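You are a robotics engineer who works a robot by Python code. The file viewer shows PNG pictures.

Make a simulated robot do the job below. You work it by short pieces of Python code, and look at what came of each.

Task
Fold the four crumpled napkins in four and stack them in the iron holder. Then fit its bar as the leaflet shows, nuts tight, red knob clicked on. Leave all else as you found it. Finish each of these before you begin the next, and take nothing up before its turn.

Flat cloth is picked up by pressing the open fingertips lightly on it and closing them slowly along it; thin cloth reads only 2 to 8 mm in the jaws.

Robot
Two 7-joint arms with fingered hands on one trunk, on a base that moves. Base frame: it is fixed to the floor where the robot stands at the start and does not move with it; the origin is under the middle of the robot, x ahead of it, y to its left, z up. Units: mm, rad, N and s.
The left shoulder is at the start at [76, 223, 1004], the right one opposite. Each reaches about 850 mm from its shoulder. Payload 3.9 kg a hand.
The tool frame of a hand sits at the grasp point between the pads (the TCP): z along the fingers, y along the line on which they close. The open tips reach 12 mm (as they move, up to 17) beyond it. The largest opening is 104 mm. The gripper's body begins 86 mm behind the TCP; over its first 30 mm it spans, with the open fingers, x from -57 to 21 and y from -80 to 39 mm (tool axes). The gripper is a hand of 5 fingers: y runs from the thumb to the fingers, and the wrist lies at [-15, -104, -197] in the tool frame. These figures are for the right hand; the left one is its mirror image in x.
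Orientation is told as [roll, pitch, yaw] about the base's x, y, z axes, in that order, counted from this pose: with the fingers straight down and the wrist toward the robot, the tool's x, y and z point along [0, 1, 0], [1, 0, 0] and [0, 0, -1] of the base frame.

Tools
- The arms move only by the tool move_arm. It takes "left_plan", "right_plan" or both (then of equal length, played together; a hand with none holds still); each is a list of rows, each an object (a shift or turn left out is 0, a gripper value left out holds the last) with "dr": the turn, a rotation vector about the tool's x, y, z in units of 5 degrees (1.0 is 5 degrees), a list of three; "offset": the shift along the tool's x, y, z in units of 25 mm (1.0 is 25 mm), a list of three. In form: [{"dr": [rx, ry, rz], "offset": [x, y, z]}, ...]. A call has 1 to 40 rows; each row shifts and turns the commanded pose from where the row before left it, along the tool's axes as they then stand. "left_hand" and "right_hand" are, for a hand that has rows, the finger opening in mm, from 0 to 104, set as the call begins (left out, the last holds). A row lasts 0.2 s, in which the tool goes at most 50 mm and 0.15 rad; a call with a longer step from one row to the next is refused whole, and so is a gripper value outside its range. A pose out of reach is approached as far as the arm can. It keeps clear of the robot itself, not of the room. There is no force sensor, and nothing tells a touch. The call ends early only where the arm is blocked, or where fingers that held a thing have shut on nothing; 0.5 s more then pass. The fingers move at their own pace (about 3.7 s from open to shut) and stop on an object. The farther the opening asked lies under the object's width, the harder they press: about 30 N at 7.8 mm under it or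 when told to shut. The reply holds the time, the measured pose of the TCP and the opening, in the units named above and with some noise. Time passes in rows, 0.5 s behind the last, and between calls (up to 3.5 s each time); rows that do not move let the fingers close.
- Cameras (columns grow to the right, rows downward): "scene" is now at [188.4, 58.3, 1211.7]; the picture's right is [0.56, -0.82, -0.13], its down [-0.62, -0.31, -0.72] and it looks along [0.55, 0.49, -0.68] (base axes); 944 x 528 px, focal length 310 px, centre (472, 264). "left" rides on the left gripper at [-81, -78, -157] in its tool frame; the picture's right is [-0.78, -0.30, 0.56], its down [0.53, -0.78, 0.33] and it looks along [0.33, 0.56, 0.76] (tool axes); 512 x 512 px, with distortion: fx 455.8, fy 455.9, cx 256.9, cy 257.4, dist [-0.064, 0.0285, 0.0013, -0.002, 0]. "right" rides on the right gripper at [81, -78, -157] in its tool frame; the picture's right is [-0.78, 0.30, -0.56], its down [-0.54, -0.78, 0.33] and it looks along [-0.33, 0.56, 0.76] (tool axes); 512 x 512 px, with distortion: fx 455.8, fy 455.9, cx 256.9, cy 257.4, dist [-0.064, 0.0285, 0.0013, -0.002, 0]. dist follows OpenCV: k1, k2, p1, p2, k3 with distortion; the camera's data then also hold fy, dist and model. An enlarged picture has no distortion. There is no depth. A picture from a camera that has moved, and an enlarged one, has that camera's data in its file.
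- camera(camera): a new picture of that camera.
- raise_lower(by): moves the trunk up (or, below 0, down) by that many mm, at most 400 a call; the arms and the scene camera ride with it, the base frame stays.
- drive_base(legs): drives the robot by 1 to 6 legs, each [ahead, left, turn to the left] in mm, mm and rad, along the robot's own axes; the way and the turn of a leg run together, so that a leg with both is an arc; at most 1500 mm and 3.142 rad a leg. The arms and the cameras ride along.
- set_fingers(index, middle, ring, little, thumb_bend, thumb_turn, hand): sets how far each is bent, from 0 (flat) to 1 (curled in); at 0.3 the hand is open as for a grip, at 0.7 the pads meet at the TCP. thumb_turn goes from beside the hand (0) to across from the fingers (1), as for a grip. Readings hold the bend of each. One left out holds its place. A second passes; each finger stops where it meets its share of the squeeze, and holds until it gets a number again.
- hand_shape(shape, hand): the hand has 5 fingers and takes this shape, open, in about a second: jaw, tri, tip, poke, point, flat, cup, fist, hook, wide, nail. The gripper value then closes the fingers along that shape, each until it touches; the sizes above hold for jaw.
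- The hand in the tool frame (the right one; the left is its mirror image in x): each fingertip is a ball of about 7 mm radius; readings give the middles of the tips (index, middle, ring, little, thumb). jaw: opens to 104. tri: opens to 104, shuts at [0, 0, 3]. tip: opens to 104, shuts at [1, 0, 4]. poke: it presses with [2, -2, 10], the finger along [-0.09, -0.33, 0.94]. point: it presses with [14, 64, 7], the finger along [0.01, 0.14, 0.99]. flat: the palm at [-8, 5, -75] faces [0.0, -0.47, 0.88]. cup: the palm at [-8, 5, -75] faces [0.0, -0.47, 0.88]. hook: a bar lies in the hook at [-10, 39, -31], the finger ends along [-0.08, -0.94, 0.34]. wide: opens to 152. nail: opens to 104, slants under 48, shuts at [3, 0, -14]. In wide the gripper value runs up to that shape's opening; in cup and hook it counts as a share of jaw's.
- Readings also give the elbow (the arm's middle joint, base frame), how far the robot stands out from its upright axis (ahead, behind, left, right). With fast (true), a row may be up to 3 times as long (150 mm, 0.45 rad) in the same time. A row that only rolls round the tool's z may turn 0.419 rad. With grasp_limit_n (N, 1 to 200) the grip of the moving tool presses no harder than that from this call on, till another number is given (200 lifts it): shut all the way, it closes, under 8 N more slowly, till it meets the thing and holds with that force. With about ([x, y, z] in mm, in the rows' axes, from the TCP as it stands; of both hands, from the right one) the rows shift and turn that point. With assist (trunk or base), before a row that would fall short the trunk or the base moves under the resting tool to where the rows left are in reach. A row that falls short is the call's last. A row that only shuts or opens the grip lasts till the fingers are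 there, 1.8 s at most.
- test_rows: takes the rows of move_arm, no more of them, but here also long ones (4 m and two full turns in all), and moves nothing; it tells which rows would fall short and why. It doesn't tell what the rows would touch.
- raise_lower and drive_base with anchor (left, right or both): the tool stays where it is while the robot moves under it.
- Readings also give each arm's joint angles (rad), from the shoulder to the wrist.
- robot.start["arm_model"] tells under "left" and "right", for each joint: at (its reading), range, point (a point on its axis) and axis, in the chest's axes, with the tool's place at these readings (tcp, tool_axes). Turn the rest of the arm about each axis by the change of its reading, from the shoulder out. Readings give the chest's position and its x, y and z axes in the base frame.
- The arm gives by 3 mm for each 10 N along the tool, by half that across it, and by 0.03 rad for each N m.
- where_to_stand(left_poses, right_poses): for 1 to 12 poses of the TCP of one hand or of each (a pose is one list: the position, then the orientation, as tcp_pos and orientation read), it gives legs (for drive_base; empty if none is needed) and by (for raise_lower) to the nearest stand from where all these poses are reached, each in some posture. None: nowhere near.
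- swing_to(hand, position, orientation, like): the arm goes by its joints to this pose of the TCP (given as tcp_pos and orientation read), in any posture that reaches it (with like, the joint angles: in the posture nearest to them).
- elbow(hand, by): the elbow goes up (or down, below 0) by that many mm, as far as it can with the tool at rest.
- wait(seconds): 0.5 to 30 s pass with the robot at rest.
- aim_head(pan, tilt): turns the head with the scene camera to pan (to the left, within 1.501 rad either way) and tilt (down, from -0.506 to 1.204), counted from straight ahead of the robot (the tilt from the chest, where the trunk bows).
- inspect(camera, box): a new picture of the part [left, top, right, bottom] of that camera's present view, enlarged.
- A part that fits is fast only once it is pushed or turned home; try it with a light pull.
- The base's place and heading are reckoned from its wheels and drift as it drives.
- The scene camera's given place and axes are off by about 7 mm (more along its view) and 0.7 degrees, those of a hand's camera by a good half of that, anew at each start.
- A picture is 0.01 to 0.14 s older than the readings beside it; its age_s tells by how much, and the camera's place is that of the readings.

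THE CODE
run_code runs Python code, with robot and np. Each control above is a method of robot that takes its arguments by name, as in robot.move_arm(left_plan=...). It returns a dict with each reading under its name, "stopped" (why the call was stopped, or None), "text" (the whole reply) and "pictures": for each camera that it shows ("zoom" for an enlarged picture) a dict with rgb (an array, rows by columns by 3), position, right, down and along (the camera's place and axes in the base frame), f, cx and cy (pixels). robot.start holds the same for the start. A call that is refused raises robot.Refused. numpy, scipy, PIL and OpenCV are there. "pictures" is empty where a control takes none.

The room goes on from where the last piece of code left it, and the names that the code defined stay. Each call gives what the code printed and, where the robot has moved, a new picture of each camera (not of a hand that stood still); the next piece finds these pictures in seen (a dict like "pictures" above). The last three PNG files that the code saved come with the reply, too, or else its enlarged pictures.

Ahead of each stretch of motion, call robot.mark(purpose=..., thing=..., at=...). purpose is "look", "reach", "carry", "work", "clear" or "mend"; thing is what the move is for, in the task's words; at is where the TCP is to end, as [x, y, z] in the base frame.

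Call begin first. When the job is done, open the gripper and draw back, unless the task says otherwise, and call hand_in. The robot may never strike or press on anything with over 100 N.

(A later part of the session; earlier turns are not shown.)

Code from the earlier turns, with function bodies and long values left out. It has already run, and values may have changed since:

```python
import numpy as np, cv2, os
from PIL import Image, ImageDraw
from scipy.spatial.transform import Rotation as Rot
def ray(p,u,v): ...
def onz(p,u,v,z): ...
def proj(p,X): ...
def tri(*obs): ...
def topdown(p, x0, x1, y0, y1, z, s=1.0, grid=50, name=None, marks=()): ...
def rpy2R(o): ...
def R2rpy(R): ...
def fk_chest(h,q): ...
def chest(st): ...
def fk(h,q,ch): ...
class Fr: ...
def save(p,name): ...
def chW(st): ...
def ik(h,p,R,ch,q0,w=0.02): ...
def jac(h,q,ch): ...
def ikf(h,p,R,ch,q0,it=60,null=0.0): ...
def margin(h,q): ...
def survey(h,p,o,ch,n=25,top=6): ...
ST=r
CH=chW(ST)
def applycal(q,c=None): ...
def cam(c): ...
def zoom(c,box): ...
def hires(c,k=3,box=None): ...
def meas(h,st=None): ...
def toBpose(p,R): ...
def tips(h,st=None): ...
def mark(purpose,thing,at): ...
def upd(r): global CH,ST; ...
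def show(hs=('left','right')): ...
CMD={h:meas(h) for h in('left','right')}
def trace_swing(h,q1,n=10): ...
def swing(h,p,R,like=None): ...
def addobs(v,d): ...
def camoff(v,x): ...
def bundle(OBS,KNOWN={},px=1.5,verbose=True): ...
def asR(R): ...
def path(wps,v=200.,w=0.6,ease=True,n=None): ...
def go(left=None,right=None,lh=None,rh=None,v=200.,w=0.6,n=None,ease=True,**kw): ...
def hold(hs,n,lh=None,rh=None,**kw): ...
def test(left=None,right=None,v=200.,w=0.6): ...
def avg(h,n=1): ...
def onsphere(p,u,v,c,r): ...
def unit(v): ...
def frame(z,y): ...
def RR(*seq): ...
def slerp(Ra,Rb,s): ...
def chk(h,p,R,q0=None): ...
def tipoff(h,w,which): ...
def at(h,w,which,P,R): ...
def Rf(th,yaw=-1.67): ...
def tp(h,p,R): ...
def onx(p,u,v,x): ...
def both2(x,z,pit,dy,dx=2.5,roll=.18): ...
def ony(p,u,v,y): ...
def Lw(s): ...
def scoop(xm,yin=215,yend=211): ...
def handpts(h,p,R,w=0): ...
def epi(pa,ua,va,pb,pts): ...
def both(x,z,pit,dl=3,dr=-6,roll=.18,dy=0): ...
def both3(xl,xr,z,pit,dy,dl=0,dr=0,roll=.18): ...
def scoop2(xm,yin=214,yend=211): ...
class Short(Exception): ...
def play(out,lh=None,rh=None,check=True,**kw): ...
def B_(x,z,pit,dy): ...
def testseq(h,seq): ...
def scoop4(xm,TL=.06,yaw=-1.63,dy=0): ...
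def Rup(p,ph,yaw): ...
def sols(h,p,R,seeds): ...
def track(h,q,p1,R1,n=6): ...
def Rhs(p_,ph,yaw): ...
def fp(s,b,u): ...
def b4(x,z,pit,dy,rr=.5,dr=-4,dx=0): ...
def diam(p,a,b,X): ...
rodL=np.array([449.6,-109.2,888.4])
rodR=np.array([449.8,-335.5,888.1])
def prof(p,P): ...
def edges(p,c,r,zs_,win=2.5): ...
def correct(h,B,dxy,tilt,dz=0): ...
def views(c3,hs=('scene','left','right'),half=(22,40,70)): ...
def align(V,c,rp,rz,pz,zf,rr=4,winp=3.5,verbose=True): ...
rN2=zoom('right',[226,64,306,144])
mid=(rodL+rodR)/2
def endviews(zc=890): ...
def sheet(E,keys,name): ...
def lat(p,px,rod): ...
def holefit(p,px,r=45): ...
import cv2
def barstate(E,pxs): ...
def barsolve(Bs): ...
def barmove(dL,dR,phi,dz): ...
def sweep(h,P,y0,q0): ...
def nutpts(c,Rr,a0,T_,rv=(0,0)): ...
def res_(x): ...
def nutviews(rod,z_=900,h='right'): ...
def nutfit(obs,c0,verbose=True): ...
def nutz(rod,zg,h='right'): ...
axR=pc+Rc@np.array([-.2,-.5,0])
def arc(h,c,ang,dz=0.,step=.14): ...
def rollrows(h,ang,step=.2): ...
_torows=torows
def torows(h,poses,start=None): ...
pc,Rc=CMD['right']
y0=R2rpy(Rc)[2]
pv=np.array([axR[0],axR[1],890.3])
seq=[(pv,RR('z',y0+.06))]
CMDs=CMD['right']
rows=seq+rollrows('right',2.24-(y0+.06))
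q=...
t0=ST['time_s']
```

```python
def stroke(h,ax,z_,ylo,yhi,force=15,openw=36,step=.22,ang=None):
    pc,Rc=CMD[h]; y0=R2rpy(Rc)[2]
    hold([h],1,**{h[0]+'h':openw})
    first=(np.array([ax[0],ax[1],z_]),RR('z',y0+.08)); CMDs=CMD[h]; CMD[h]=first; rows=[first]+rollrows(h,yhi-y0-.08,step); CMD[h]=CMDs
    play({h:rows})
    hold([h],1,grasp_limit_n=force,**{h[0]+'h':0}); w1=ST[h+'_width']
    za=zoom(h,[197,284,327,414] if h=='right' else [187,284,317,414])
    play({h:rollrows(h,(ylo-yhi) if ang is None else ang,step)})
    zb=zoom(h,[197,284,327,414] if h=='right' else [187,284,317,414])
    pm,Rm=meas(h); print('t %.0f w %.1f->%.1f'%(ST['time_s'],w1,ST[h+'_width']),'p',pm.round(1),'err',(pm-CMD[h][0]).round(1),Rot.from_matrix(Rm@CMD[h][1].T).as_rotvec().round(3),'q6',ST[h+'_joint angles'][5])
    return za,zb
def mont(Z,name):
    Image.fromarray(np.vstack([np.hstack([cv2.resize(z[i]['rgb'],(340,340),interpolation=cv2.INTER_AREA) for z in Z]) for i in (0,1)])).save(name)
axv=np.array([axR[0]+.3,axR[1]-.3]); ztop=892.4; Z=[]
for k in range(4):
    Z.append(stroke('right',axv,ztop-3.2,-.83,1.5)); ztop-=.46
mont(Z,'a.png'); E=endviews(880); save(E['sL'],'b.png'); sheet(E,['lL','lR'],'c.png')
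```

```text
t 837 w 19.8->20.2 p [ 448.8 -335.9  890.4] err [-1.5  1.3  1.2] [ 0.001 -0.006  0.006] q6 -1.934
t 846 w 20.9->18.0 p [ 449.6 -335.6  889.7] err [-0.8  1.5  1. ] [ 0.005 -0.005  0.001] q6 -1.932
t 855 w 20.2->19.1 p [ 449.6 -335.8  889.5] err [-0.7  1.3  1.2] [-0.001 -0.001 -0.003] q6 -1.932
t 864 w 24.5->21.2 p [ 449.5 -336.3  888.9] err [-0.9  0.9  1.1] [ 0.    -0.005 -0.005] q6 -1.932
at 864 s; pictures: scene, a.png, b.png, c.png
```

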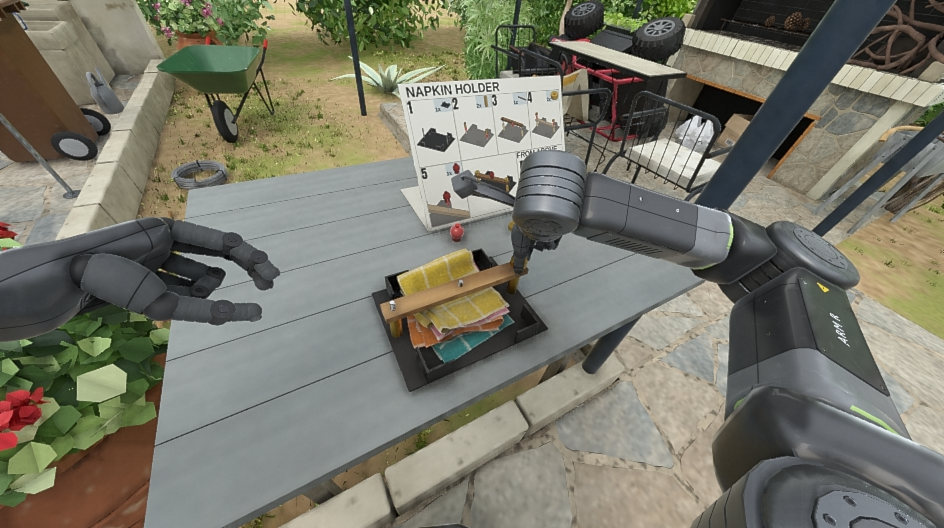

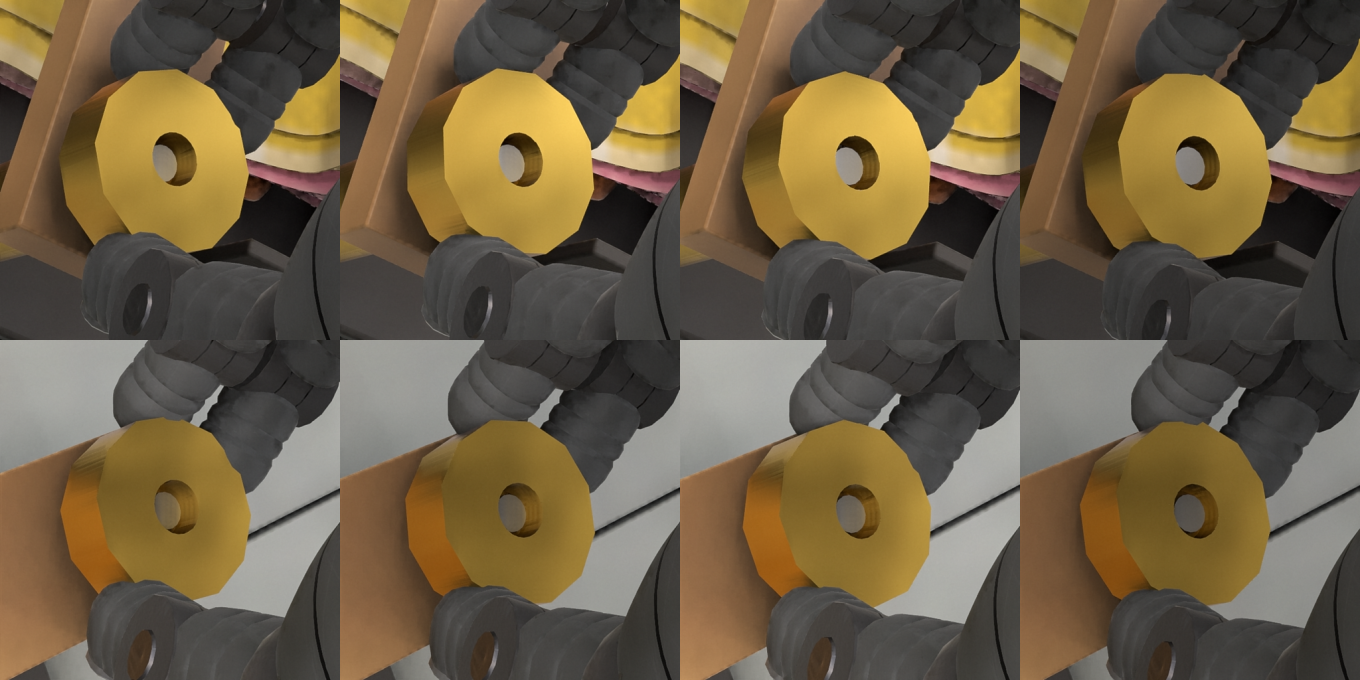

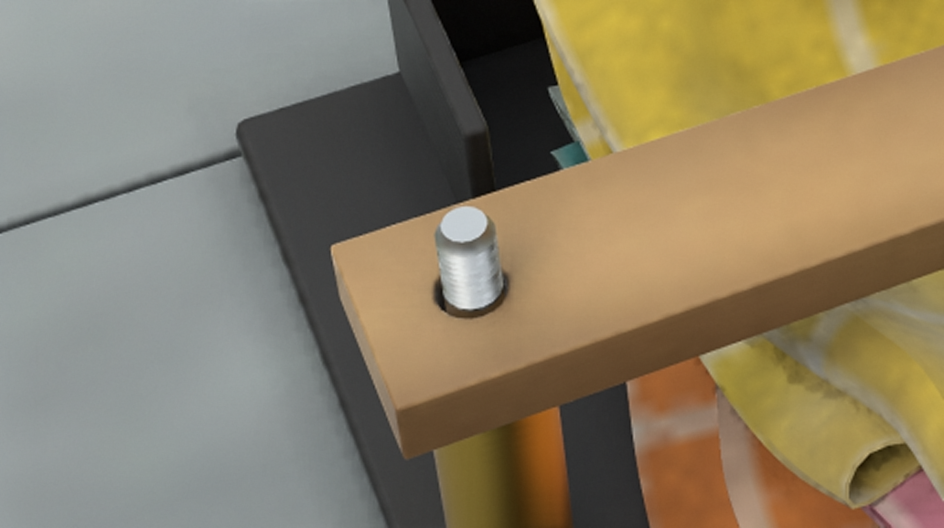

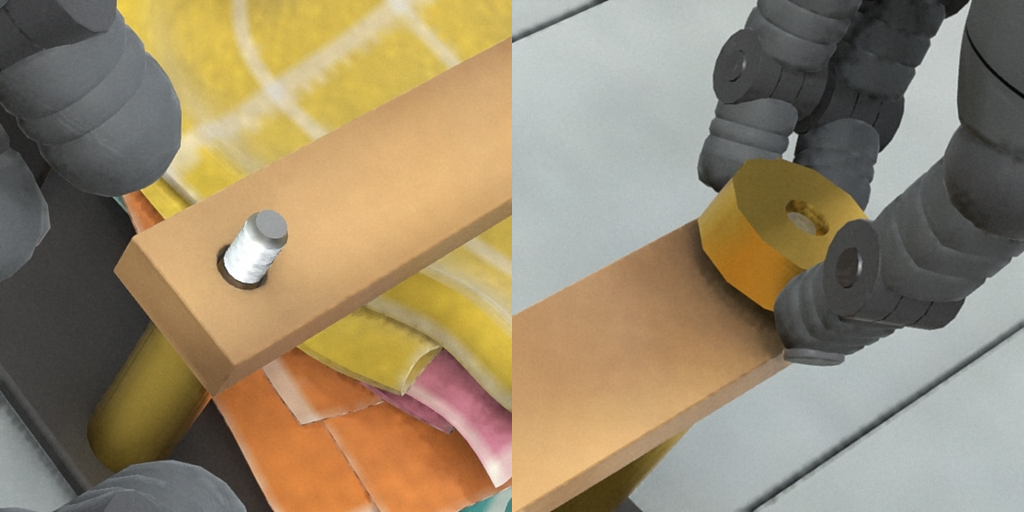

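```python
ztop=890.4; Z=[]
for k in range(4):
    Z.append(stroke('right',axv,ztop-3.0,-.83,1.5)); ztop-=.46
mont(Z,'a.png'); E=endviews(880); save(E['sL'],'b.png'); sheet(E,['lL','lR'],'c.png')
```

```text
t 873 w 23.0->20.9 p [ 449.8 -335.5  888.2] err [-0.6  1.7  0.8] [ 0.005 -0.009 -0.005] q6 -1.92
t 883 w 21.2->19.4 p [ 450.1 -334.5  888.1] err [-0.3  2.7  1.2] [ 0.006 -0.    -0.005] q6 -1.925
t 892 w 23.4->18.0 p [ 449.  -339.2  887.3] err [-1.3 -2.   0.8] [-0.    -0.003 -0.01 ] q6 -1.923
STOPPED: stopped in row 12 (right hand): the held thing left the tool; the commanded pose is now the measured one
Traceback (most recent call last):
  File "code380", line 4, in <module>
    Z.append(stroke('right',axv,ztop-3.0,-.83,1.5)); ztop-=.46
             ~~~~~~^^^^^^^^^^^^^^^^^^^^^^^^^^^^^^^
  File "code379", line 9, in stroke
    play({h:rollrows(h,(ylo-yhi) if ang is None else ang,step)})
    ~~~~^^^^^^^^^^^^^^^^^^^^^^^^^^^^^^^^^^^^^^^^^^^^^^^^^^^^^^^^
  File "code190", line 20, in play
    raise Short(r['text'][:700])
Short: time_s: 902.2
left_tcp_pos: [455.4, 802.8, 1019.4]
left_orientation: [-0.949, -0.004, -0.171]
left_width: 24.1
left_shape: tri
left_bend: [0.61, 0.61, 0.95, 0.96, 0.61, 1.0]
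left_fingertips: [[-8.6, 18.9, 3.7], [7.8, 18.4, 4.2], [24.4, -7.3, -54.6], [36.1, -7.5, -62.3], [0.4, -21.2, 3.1]]
left_joint angles: [1.637, 0.974, -1.148, 2.22, 1.621, -0.785, 1.272]
left_elbow: [225.0, 1231.0, 1030.0]
right_tcp_pos: [562.6, 460.8, 887.5]
right_orientation: [0.009, 0.002, -0.646]
right_width: 6.5
right_shape: tri
right_bend: [0.7, 0.62, 1.0, 1.0, 0.71, 1.0]
right_fingertips: [[7.7, 6.9, 3.6], [-8.9, 16.8, 3.6], [-25.5, -5.4, -63.4], [-37.0, -7.0, -68.7], [0.1, -5.9, 1.9]]
right_joint angles: [1.552, 1
at 902 s; pictures: scene, right, 1546_zoom.png, 1549_zoom.png, 1554_zoom.png
```

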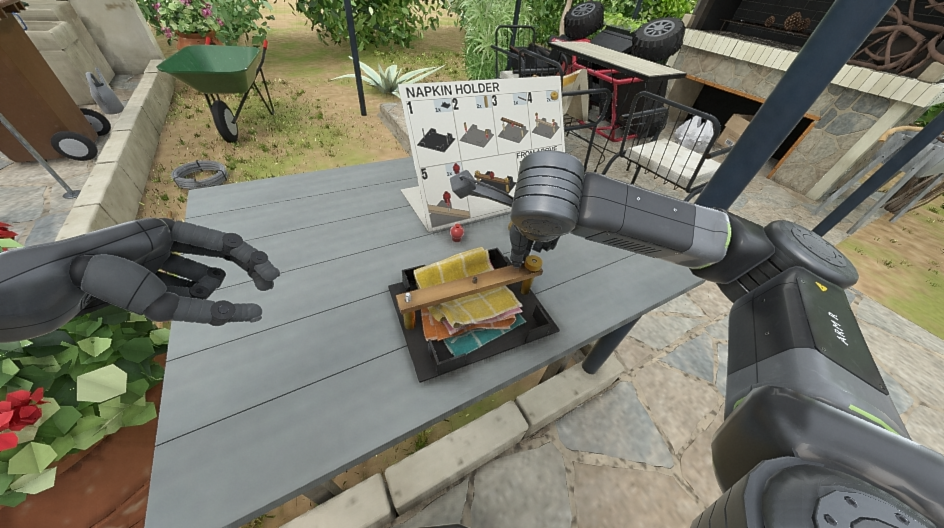

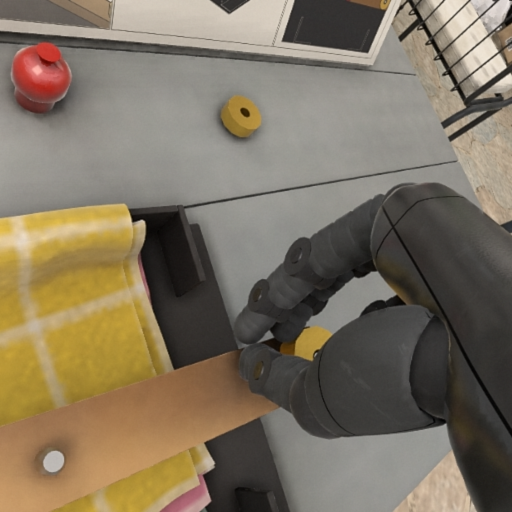

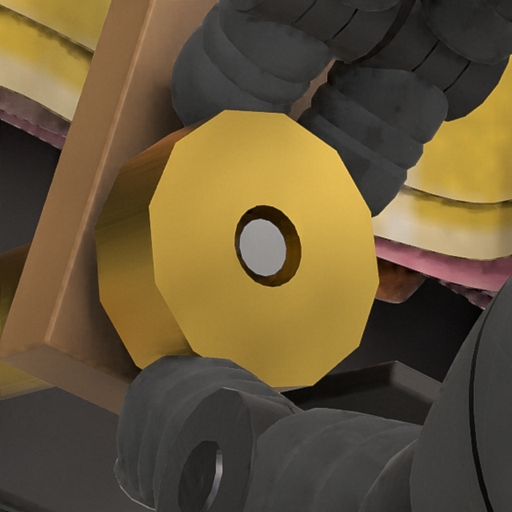

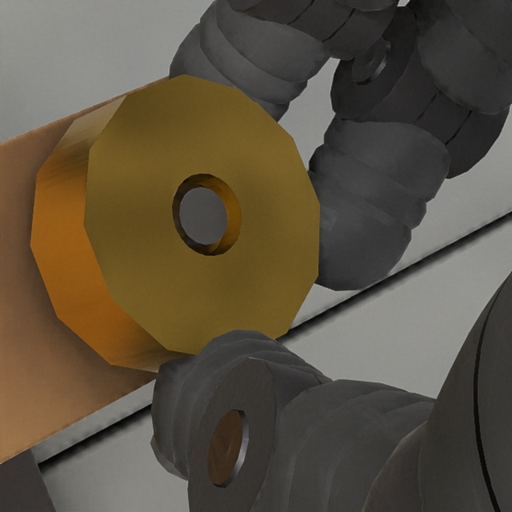

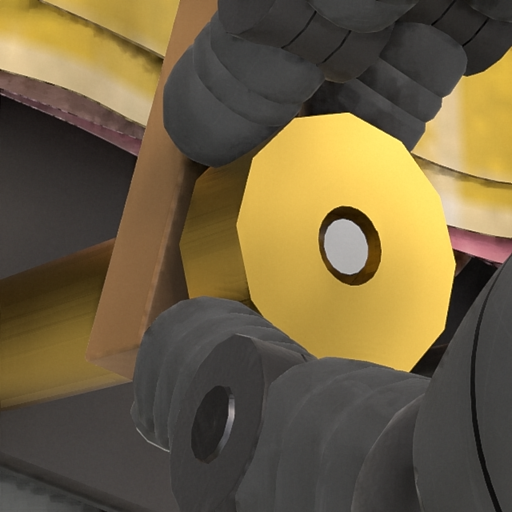

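```python
show(['right']); print(tips('right'))
a=zoom('scene',[375,235,575,390]); save(a,'a.png')
b=cam('left'); save(b,'b.png')
c=zoom('scene',[495,235,567,285]); save(c,'c.png')
```

```text
right p [ 452.3 -334.2  887.5] rpy [ 0.009  0.002 -0.828] err [0. 0. 0.] [0. 0. 0.] w 6.5 q [ 1.55  1.16 -1.19  2.23  0.98 -1.92  1.7 ] elb [ 205. -516. 1023.]
[[ 462.642 -334.029  883.956]
 [ 457.111 -352.548  883.786]
 [ 429.515 -347.929  950.679]
 [ 419.935 -354.568  955.878]
 [ 448.377 -329.754  885.613]]
at 903 s; pictures: a.png, b.png, c.png
```

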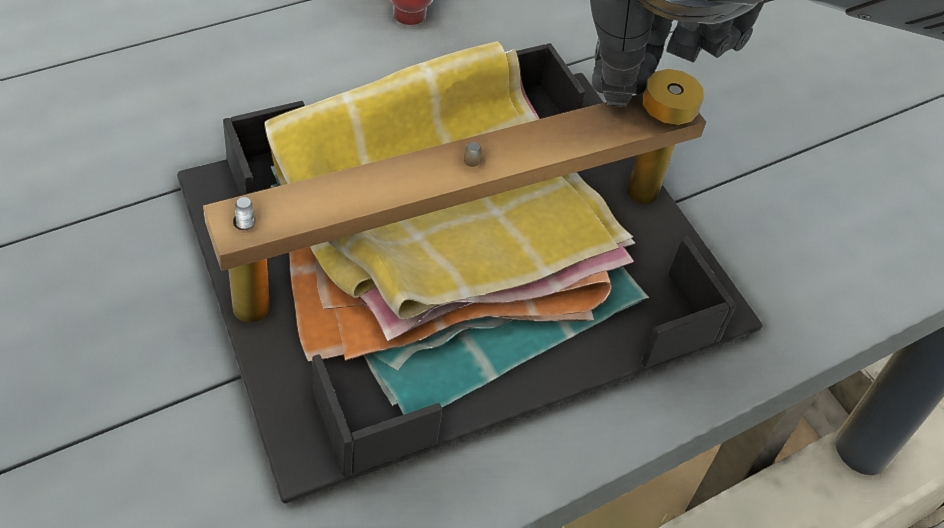

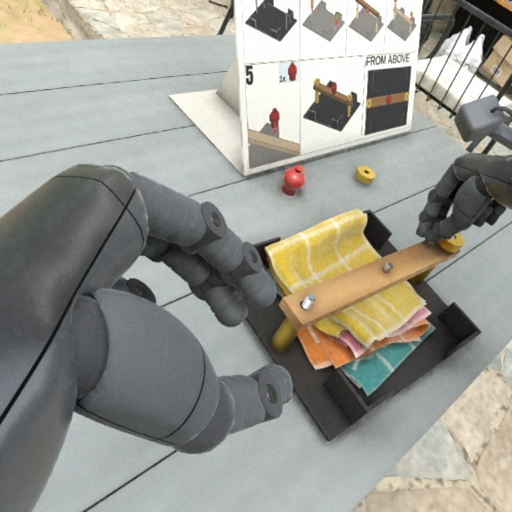

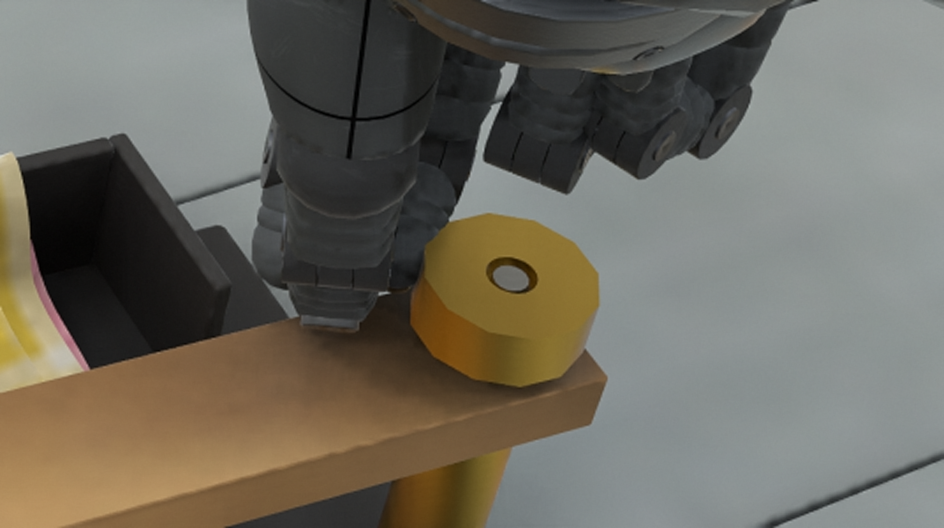

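```python
rL=onz(a,244,202,888.4); rR=onz(c,511,278,888.1); rL2=onz(b,310,299.5,888.4); print(rL,rL2,rR,np.linalg.norm(rL-rR),np.arctan2(rR[0]-rL[0],rL[1]-rR[1]),(rL+rR)/2-mid)
mont(Z,'a.png')
```

```text
[ 455.961 -135.022  888.4  ] [ 454.635 -131.603  888.4  ] [ 438.84  -360.748  888.1  ] 226.37458690786613 -0.07570386196632485 [ -2.3   -25.535   0.   ]
at 903 s; pictures: a.png
```

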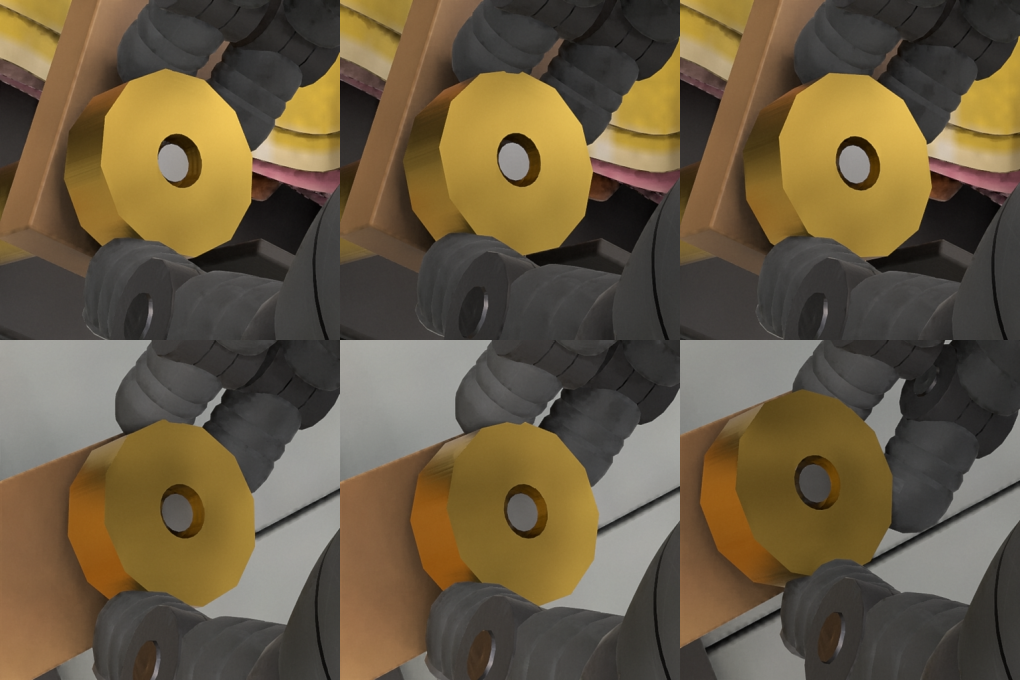

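```python
rodL0,rodR0=rodL.copy(),rodR.copy()
rodL=np.array([455.7,-134.7,888.4]); rodR=np.array([438.8,-360.5,888.1])
oN=(rN2,(287,233),[(209,110),(174,137),(168,192),(196,263),(249,322),(309,355),(365,357),(398,323),(400,267),(373,201),(322,145),(267,114)],[(114,205),(110,259),(136,325),(188,384),(248,416),(302,415)])
x2=nutfit([oN],[613.9,-453,815.5]); N2=np.array([613.9,-453.0])
fl=(x2[3]%(np.pi/6))+np.pi/12; yN2=fl+np.pi/6*np.round((1.15-fl)/(np.pi/6)); print(yN2); RN2=RR('z',yN2)
q=chk('right',[*N2,814],RN2,[1.2,1.4,-1,1.5,2,-1.3,-.9]); print(handpts('right',np.array([*N2,814.]),RN2,44))
pc,Rc=CMD['right']
mark('clear','nut',pc+[0,0,30])
go(right=[(pc+[1,1,30],Rc)],rh=44,v=90,ease=False)
mark('reach','nut',[*N2,814])
go(right=[((520,-385,925),slerp(Rc,RN2,.45)),((600,-444,885),slerp(Rc,RN2,.92)),(np.array([*N2,841])-[1.2,1.8,0],RN2)],v=[200,200,120],w=.72)
show(['right'])
pr=cam('right'); u_,v_=proj(pr,[*N2,812]); rN=zoom('right',[u_-60,v_-60,u_+60,v_+60]); save(rN,'a.png'); g=proj(rN,[*N2,815.4]); print(g)
```

```text
nut [ 614.06 -453.22  815.44] ang 0.271 rv [0.007 0.   ] maxres 0.36
1.0565492999671529
right [ 614. -453.  814.] [ 1.47  0.82 -0.92  0.64  1.72 -1.51 -1.32] e 0.0 0.000 m 0.50 elb [ 289. -453.  990.] wr [ 576. -551. 1011.]
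{'backI': array([ 615., -409.,  900.]), 'backI2': array([ 615., -409.,  930.]), 'backL': array([ 683., -447.,  900.]), 'pipI': array([ 625., -398.,  859.]), 'pipM': array([ 655., -415.,  859.]), 'dipI': array([ 622., -407.,  829.]), 'ring': array([ 665., -435.,  869.]), 'little': array([ 679., -450.,  874.]), 'thumb': array([ 585., -504.,  874.]), 'thenar': array([ 566., -507.,  914.]), 'cam': array([ 505., -481.,  971.]), 'wrist': array([ 576., -551., 1011.])}
right p [ 612.6 -455.5  840.8] rpy [-0.002  0.004  1.057] err [-0.1 -0.7 -0.2] [-0.004  0.     0.   ] w 43.6 q [ 1.56  0.86 -1.06  0.66  1.82 -1.51 -1.29] elb [ 286. -458. 1012.]
[270.885 248.959]
at 907 s; pictures: scene, right, a.png
```

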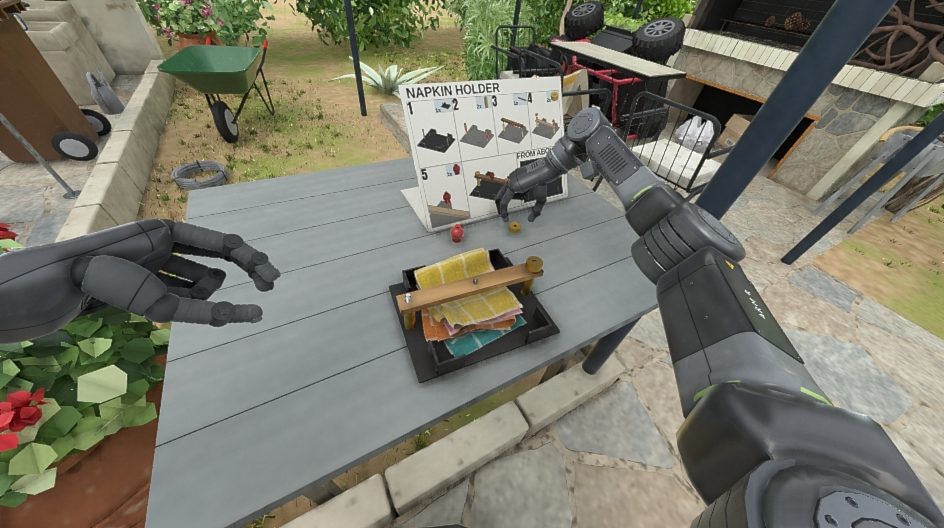

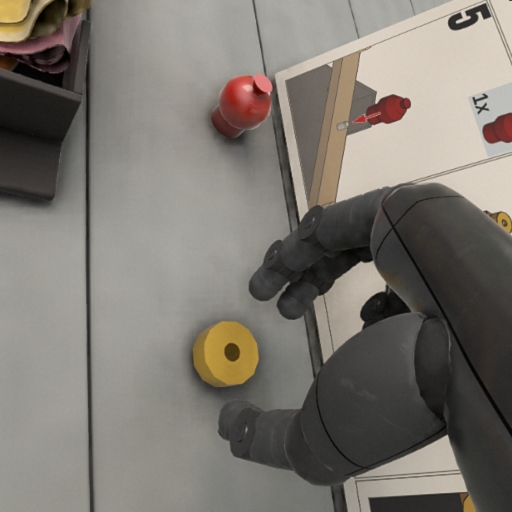

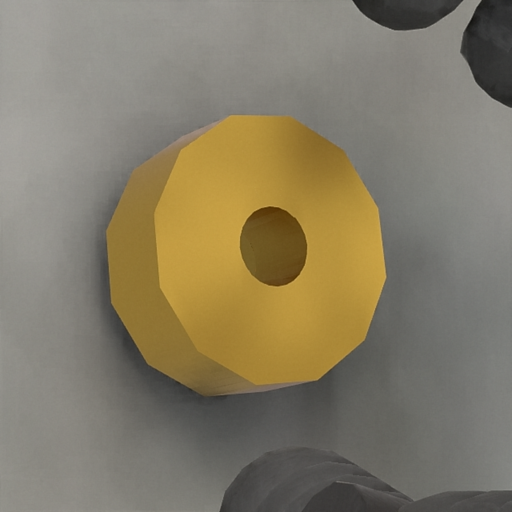

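```python
rK=zoom('right',[195,60,290,155]); save(rK,'c.png')
N2=onz(rN,273.5,246.5,815.4)[:2]; print(N2)
pgn=np.array([*N2,813.3])-RN2@np.array([0,0,0])-[-.1,-.6,-.2]
go(right=[(pgn,RN2)],v=70); show(['right'])
mark('carry','nut',[rodL[0],rodL[1],893])
hold(['right'],1,rh=0,grasp_limit_n=15); show(['right']); print(ST['right_fingertips'])
rNg=zoom('right',[177,284,307,414]); save(rNg,'a.png')
```

```text
[ 614.268 -452.742]
right p [ 615.2 -452.4  812.9] rpy [-0.002  0.004  1.056] err [ 0.8 -0.3 -0.6] [-0.004  0.    -0.001] w 43.6 q [ 1.5   0.84 -1.04  0.64  1.82 -1.47 -1.32] elb [ 287. -455.  999.]
right p [ 615.  -452.7  813.3] rpy [-0.002  0.004  1.056] err [ 0.7 -0.6 -0.2] [-0.004  0.    -0.001] w 17.6 q [ 1.5   0.84 -1.05  0.64  1.82 -1.47 -1.32] elb [ 287. -455.  999.]
[[9.3, 16.2, 5.0], [-9.1, 13.8, 2.9], [-25.0, -7.2, -60.2], [-35.9, -6.7, -66.3], [-0.6, -20.6, 2.9]]
at 910 s; pictures: scene, right, c.png, a.png
```

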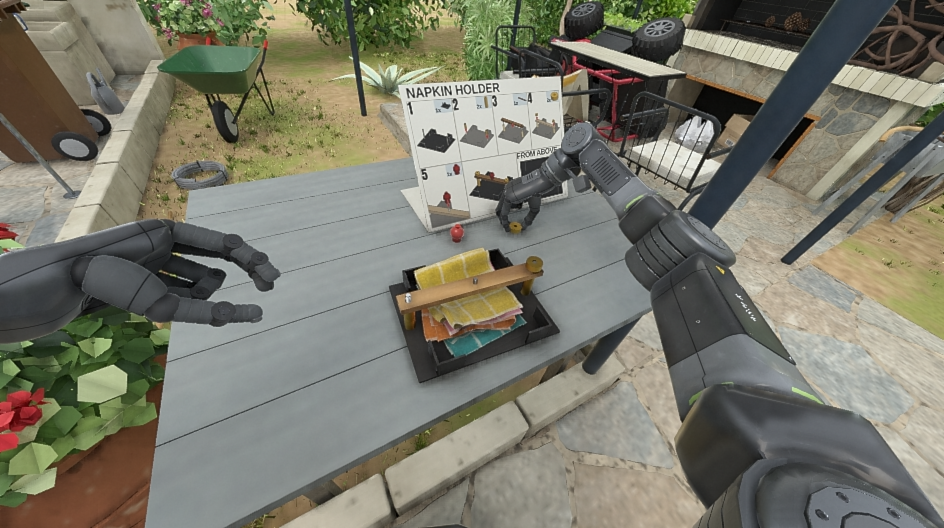

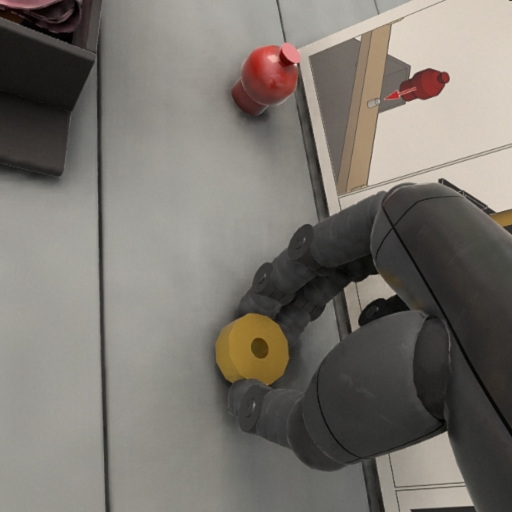

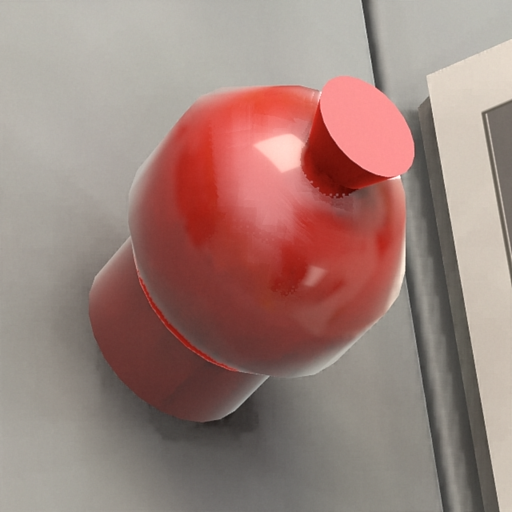

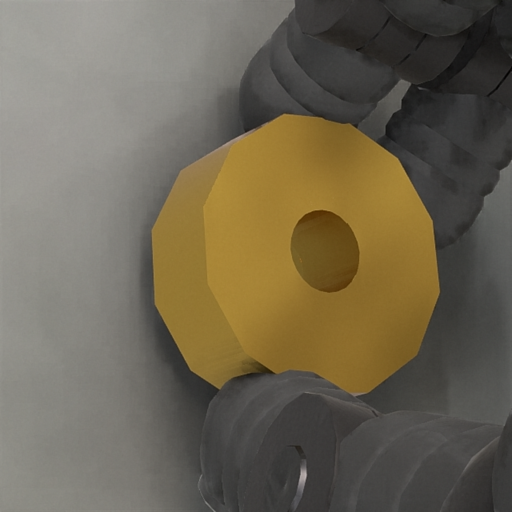

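```python
E=endviews(884); sheet(E,['sL','lL'],'c.png')
U=[];O=[]
for k in ('sL','lL'):
    u,a_=edges(E[k],rodL,4,[876,878,880,882],win=2.); print(k,u.round(2),a_.T); U.append(u[:2]); O.append(np.median(a_[:,1]))
rodL[:2]+=np.linalg.solve(U,O); print(rodL)
oG=(rNg,(325,251),[(284,114),(236,139),(204,205),(207,283),(236,351),(367,394),(417,358),(440,294),(433,220),(398,157)],[(182,170),(152,231),(156,301),(189,370)])
xg=nutfit([oG],[*N2,815.4]); pm,Rm=meas('right'); nutT=Rm.T@(xg[:3]-pm); print(nutT)
```

```text
sL [0.27 0.96 0.  ] [[876.   878.   880.   882.  ]
 [ -0.12   0.06   0.02   0.08]
 [  8.     7.56   7.48   7.52]]
lL [0.94 0.34 0.  ] [[876.   878.   880.   882.  ]
 [ -0.16  -0.16  -0.12  -0.06]
 [  8.     8.08   7.6    7.56]]
[ 455.517 -134.606  888.4  ]
nut [ 612.68 -452.71  815.9 ] ang 0.181 rv [-0.035 -0.016] maxres 0.81
[ 2.028 -1.174 -2.599]
at 910 s; pictures: c.png
```

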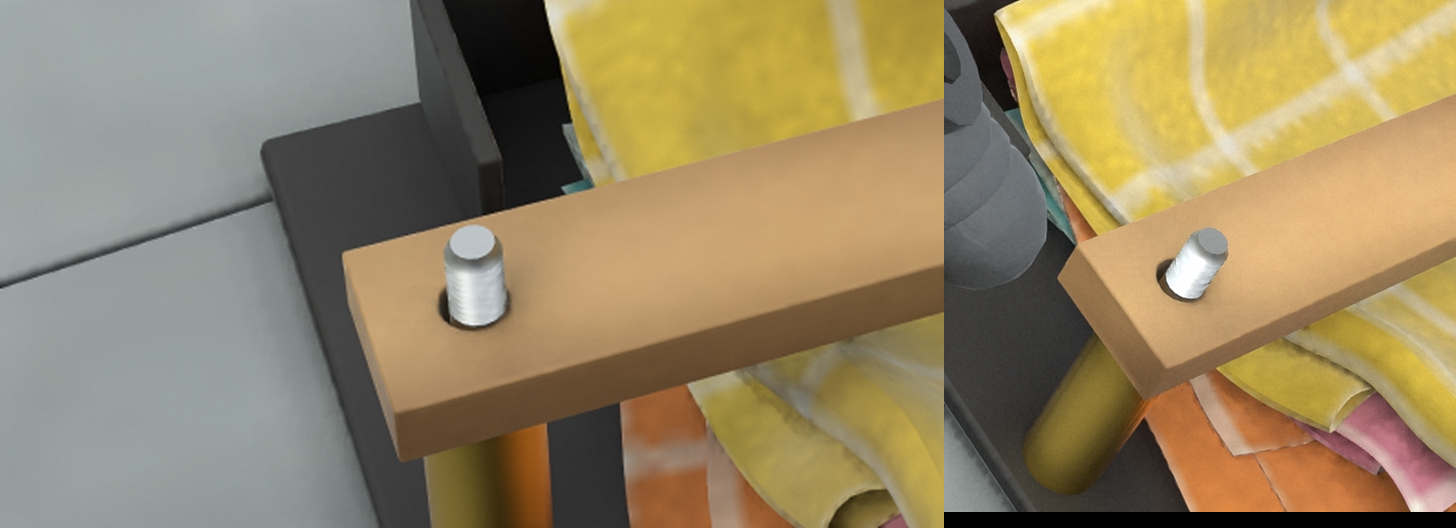

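```python
pc,Rc=CMD['right']; Rt=Rot.from_rotvec([.027,.018,0]).as_matrix()@Rc
pa=np.array([rodL[0],rodL[1],908.3])-Rt@nutT-[1.2,1.3,1.8]
print(track('right',np.array(ST['right_joint angles']),pa,Rt))
go(right=[(pc+[-2,0,28],Rc),((560,-350,915),Rc),(pa+[10,-20,12],Rt),(pa,Rt)],v=[90,200,200,70]); show(['right'])
V=nutviews(rodL,898)
for c,nm in zip(V,'abc'): save(V[c],nm+'.png')
print(proj(V['scene'],[*rodL[:2],908.3]))
```

```text
(0.48, array([ 1.54,  0.95, -1.13,  2.04,  1.61, -1.21,  0.01]), array([ 263., -481., 1009.]), array([ 422., -239., 1099.]))
right p [ 456.3 -135.3  903.5] rpy [ 0.026 -0.014  1.055] err [-0.3  0.5 -0.4] [-0.002 -0.002 -0.001] w 17.6 q [ 1.56  0.96 -1.15  2.04  1.61 -1.19  0.01] elb [ 259. -481. 1015.]
[464.646 200.203]
at 914 s; pictures: scene, right, a.png, b.png, c.png
```

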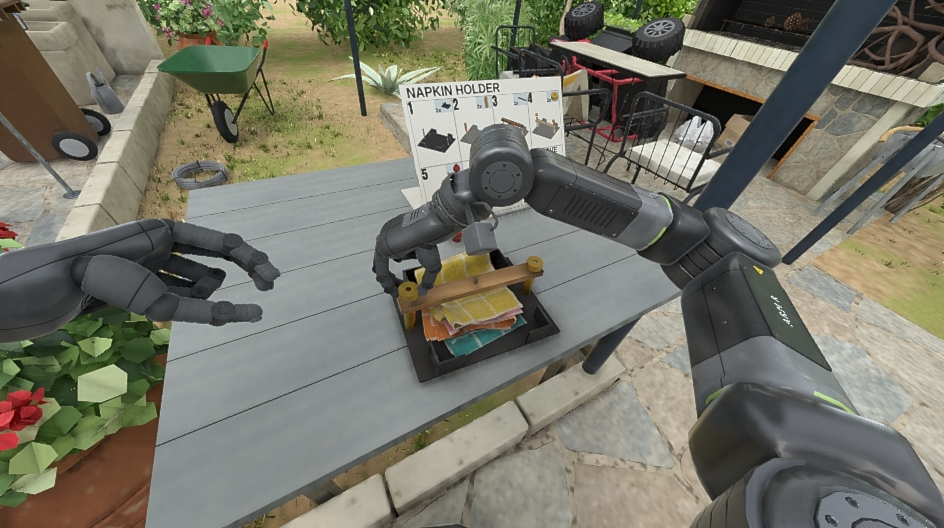

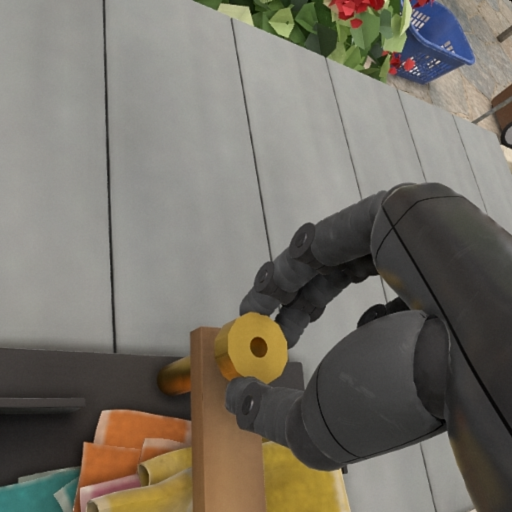

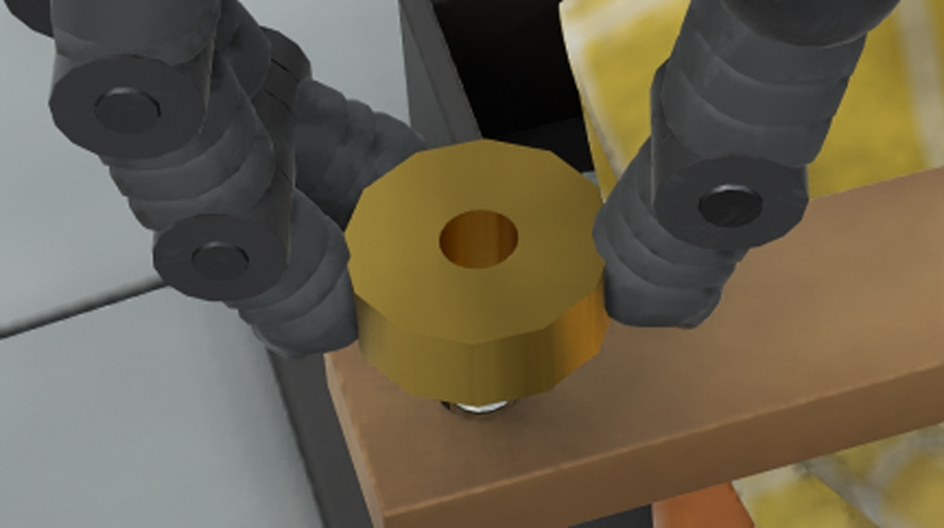

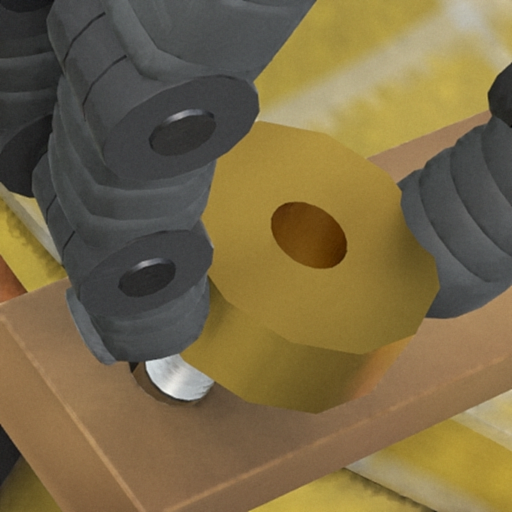

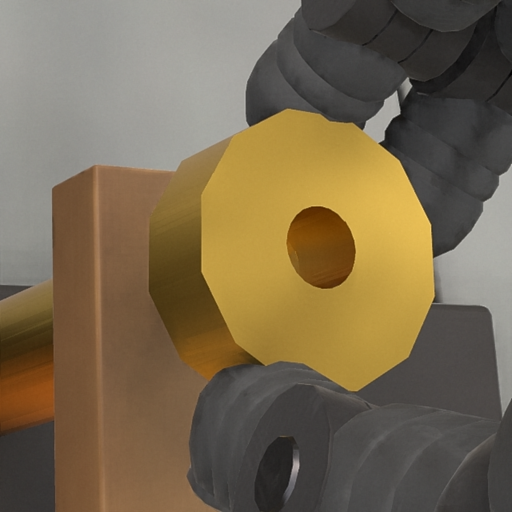

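```python
hs_={'scene':(478.5,238.5),'left':(309.5,235),'right':(321.5,247.5)}
for k in hs_: print(k,lat(V[k],hs_[k],rodL))
print(edges(V['left'],rodL,4,[875.5,876.5,877.5],win=1.5)[1].T, 'scene ring',lat(V['scene'],(480,384),rodL)[1])
oR=(V['right'],hs_['right'],[(287,109),(238,131),(203,194),(201,272),(228,341),(358,392),(408,357),(435,297),(430,222),(399,157)],[(180,161),(149,222),(149,292),(177,362)])
oS=(V['scene'],hs_['scene'],[(484,138),(419,151),(367,184),(345,233),(356,286),(405,325),(475,341),(543,328),(594,291),(551,152)],[(364,357),(408,391),(474,406),(541,392),(590,357)])
oL=(V['left'],hs_['left'],[(259,121),(318,135),(372,167),(440,287),(414,337),(359,354),(291,342),(229,304)],[(316,414),(252,402),(370,394)])
for o_ in ([oR],[oS],[oL],[oR,oS,oL]): x_=nutfit(o_,[*rodL[:2],904.5])
```

```text
scene (array([0.277, 0.961, 0.   ]), np.float64(-1.1643596350398544), np.float64(901.5900954073331), np.float64(1.1550966082352494))
left (array([0.94 , 0.342, 0.   ]), np.float64(-3.410346867430859), np.float64(905.1122408364822), np.float64(0.9925232644033144))
right (array([-0.26 ,  0.965,  0.   ]), np.float64(-0.10534304306378678), np.float64(903.3432131376618), np.float64(1.3962269385322774))
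[[875.5  876.5  877.5 ]
 [ -0.66  -0.68   0.66]
 [  6.72   6.68   9.44]] scene ring 0.028516233947918083
nut [ 453.21 -135.28  906.73] ang 0.138 rv [-0.001  0.016] maxres 0.82
nut [ 456.75 -136.32  899.69] ang 0.134 rv [ 0.057 -0.012] maxres 0.82
nut [ 452.43 -135.77  904.87] ang 0.158 rv [ 0.022 -0.007] maxres 1.21
nut [ 452.37 -135.04  905.69] ang 0.142 rv [0.025 0.   ] maxres 2.64
at 914 s; pictures: none, as the robot has not moved
```

```python
print(lat(V['left'],(179,373),rodL))
Bp=np.array([rodL[0]-3.3,rodL[1]-.05,890.6])
pn,Rn=correct('right',Bp,[3.3,.05],[0,-.015],0)
go(right=[(pn,Rn)],n=3); show(['right'])
V=nutviews(rodL,898)
for k,r_ in (('scene',42),('left',42),('right',42)):
    g=proj(V[k],[*rodL[:2],905.6]) if k!='right' else (321.5,247.5); c_,ax=holefit(V[k],g,r_); print(k,np.round(c_,1),ax,lat(V[k],c_,rodL))
for c,nm in zip(V,'abc'): save(V[c],nm+'.png')
```

```text
(array([0.94 , 0.342, 0.   ]), np.float64(-0.43508910705915277), np.float64(875.7096124208967), np.float64(1.0997586685225662))
right p [ 460.3 -134.9  903.4] rpy [ 0.019 -0.005  1.055] err [ 0.4  0.6 -0.5] [ 0.002 -0.004 -0.001] w 17.6 q [ 1.56  0.95 -1.15  2.03  1.61 -1.2   0.01] elb [ 262. -479. 1015.]
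scene [463.5 215.2] [57.9 79. ] (array([0.277, 0.961, 0.   ]), np.float64(0.2653202416248611), np.float64(905.8028313256236), np.float64(1.1413704098115143))
left [281.2 208.2] [57.8 83.2] (array([0.94 , 0.342, 0.   ]), np.float64(0.6710000264967924), np.float64(906.0460321845758), np.float64(0.9893016698576084))
right [322.6 248.2] [66.6 83.6] (array([-0.25 ,  0.968,  0.   ]), np.float64(-0.6671545295248358), np.float64(908.8520757006897), np.float64(1.3976672588912666))
at 915 s; pictures: scene, right, a.png, b.png, c.png
```

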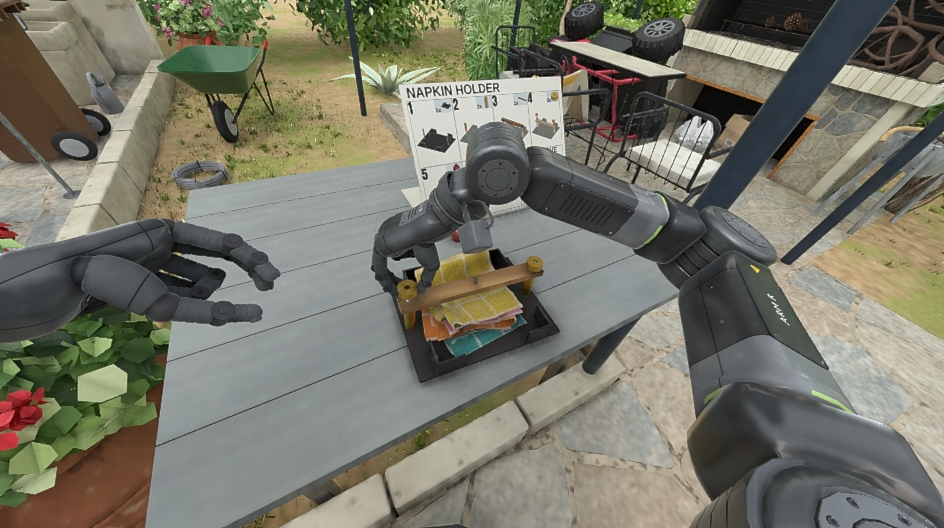

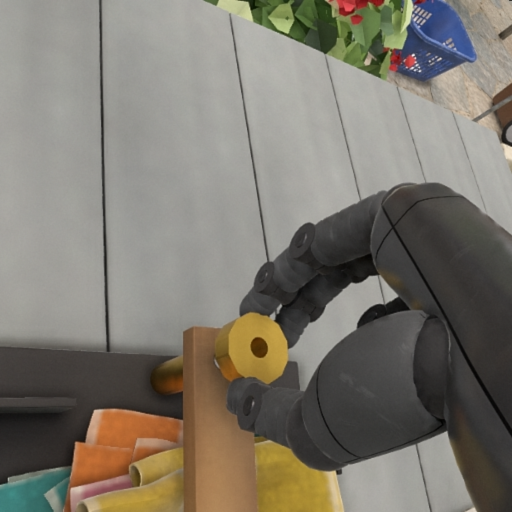

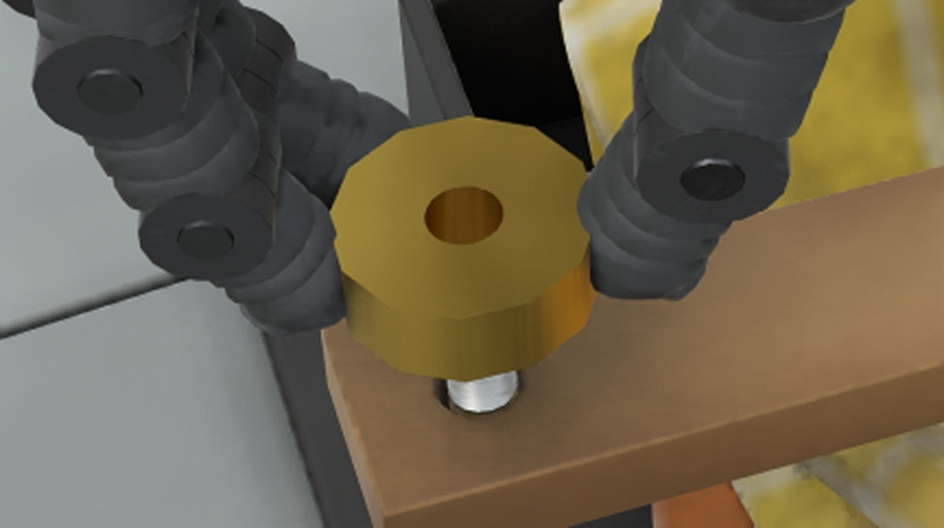

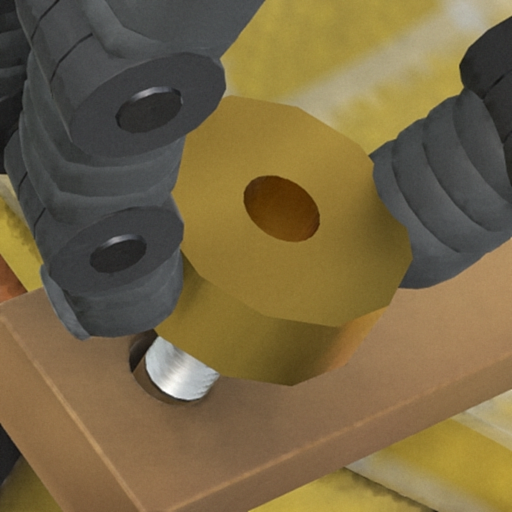

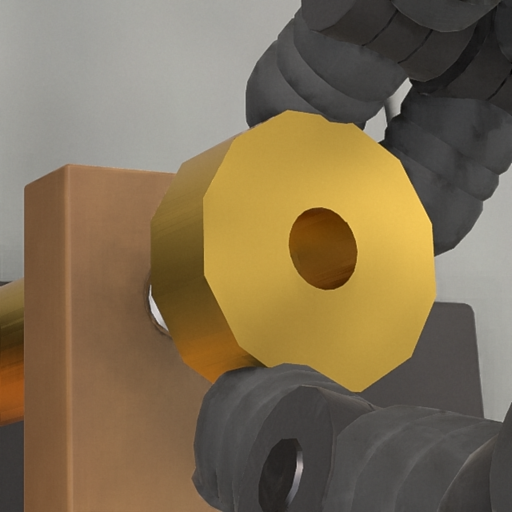

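```python
pc,Rc=CMD['right']
play({'right':[(pc+[-.8,0,-z_],Rc) for z_ in (.6,2,3.5,5,6.5)]}); show(['right'])
V=nutviews(rodL,898)
for k,r_ in (('scene',42),('left',42),('right',42)):
    g=proj(V[k],[*rodL[:2],899.6]) if k!='right' else (321.5,247.5); c_,ax=holefit(V[k],g,r_); print(k,np.round(c_,1),ax,lat(V[k],c_,rodL))
for c,nm in zip(V,'abc'): save(V[c],nm+'.png')
```

```text
right p [ 459.3 -134.9  896.4] rpy [ 0.019 -0.005  1.055] err [ 0.2  0.7 -1. ] [ 0.002 -0.004 -0.001] w 17.3 q [ 1.55  0.96 -1.16  2.04  1.6  -1.19  0.01] elb [ 261. -480. 1012.]
scene [469.4 261.4] [58.5 78.4] (array([0.277, 0.961, 0.   ]), np.float64(0.15118233322977087), np.float64(897.874480321748), np.float64(1.1675464509248625))
left [261.3 252.9] [57.3 82.2] (array([0.94 , 0.341, 0.   ]), np.float64(-0.15590168703602206), np.float64(898.6628650775317), np.float64(1.0157371842980203))
right [324.3 248.6] [63.6 85.2] (array([-0.248,  0.969,  0.   ]), np.float64(-0.4761569795735388), np.float64(900.6717511031319), np.float64(1.3958271811049896))
at 916 s; pictures: scene, right, a.png, b.png, c.png
```

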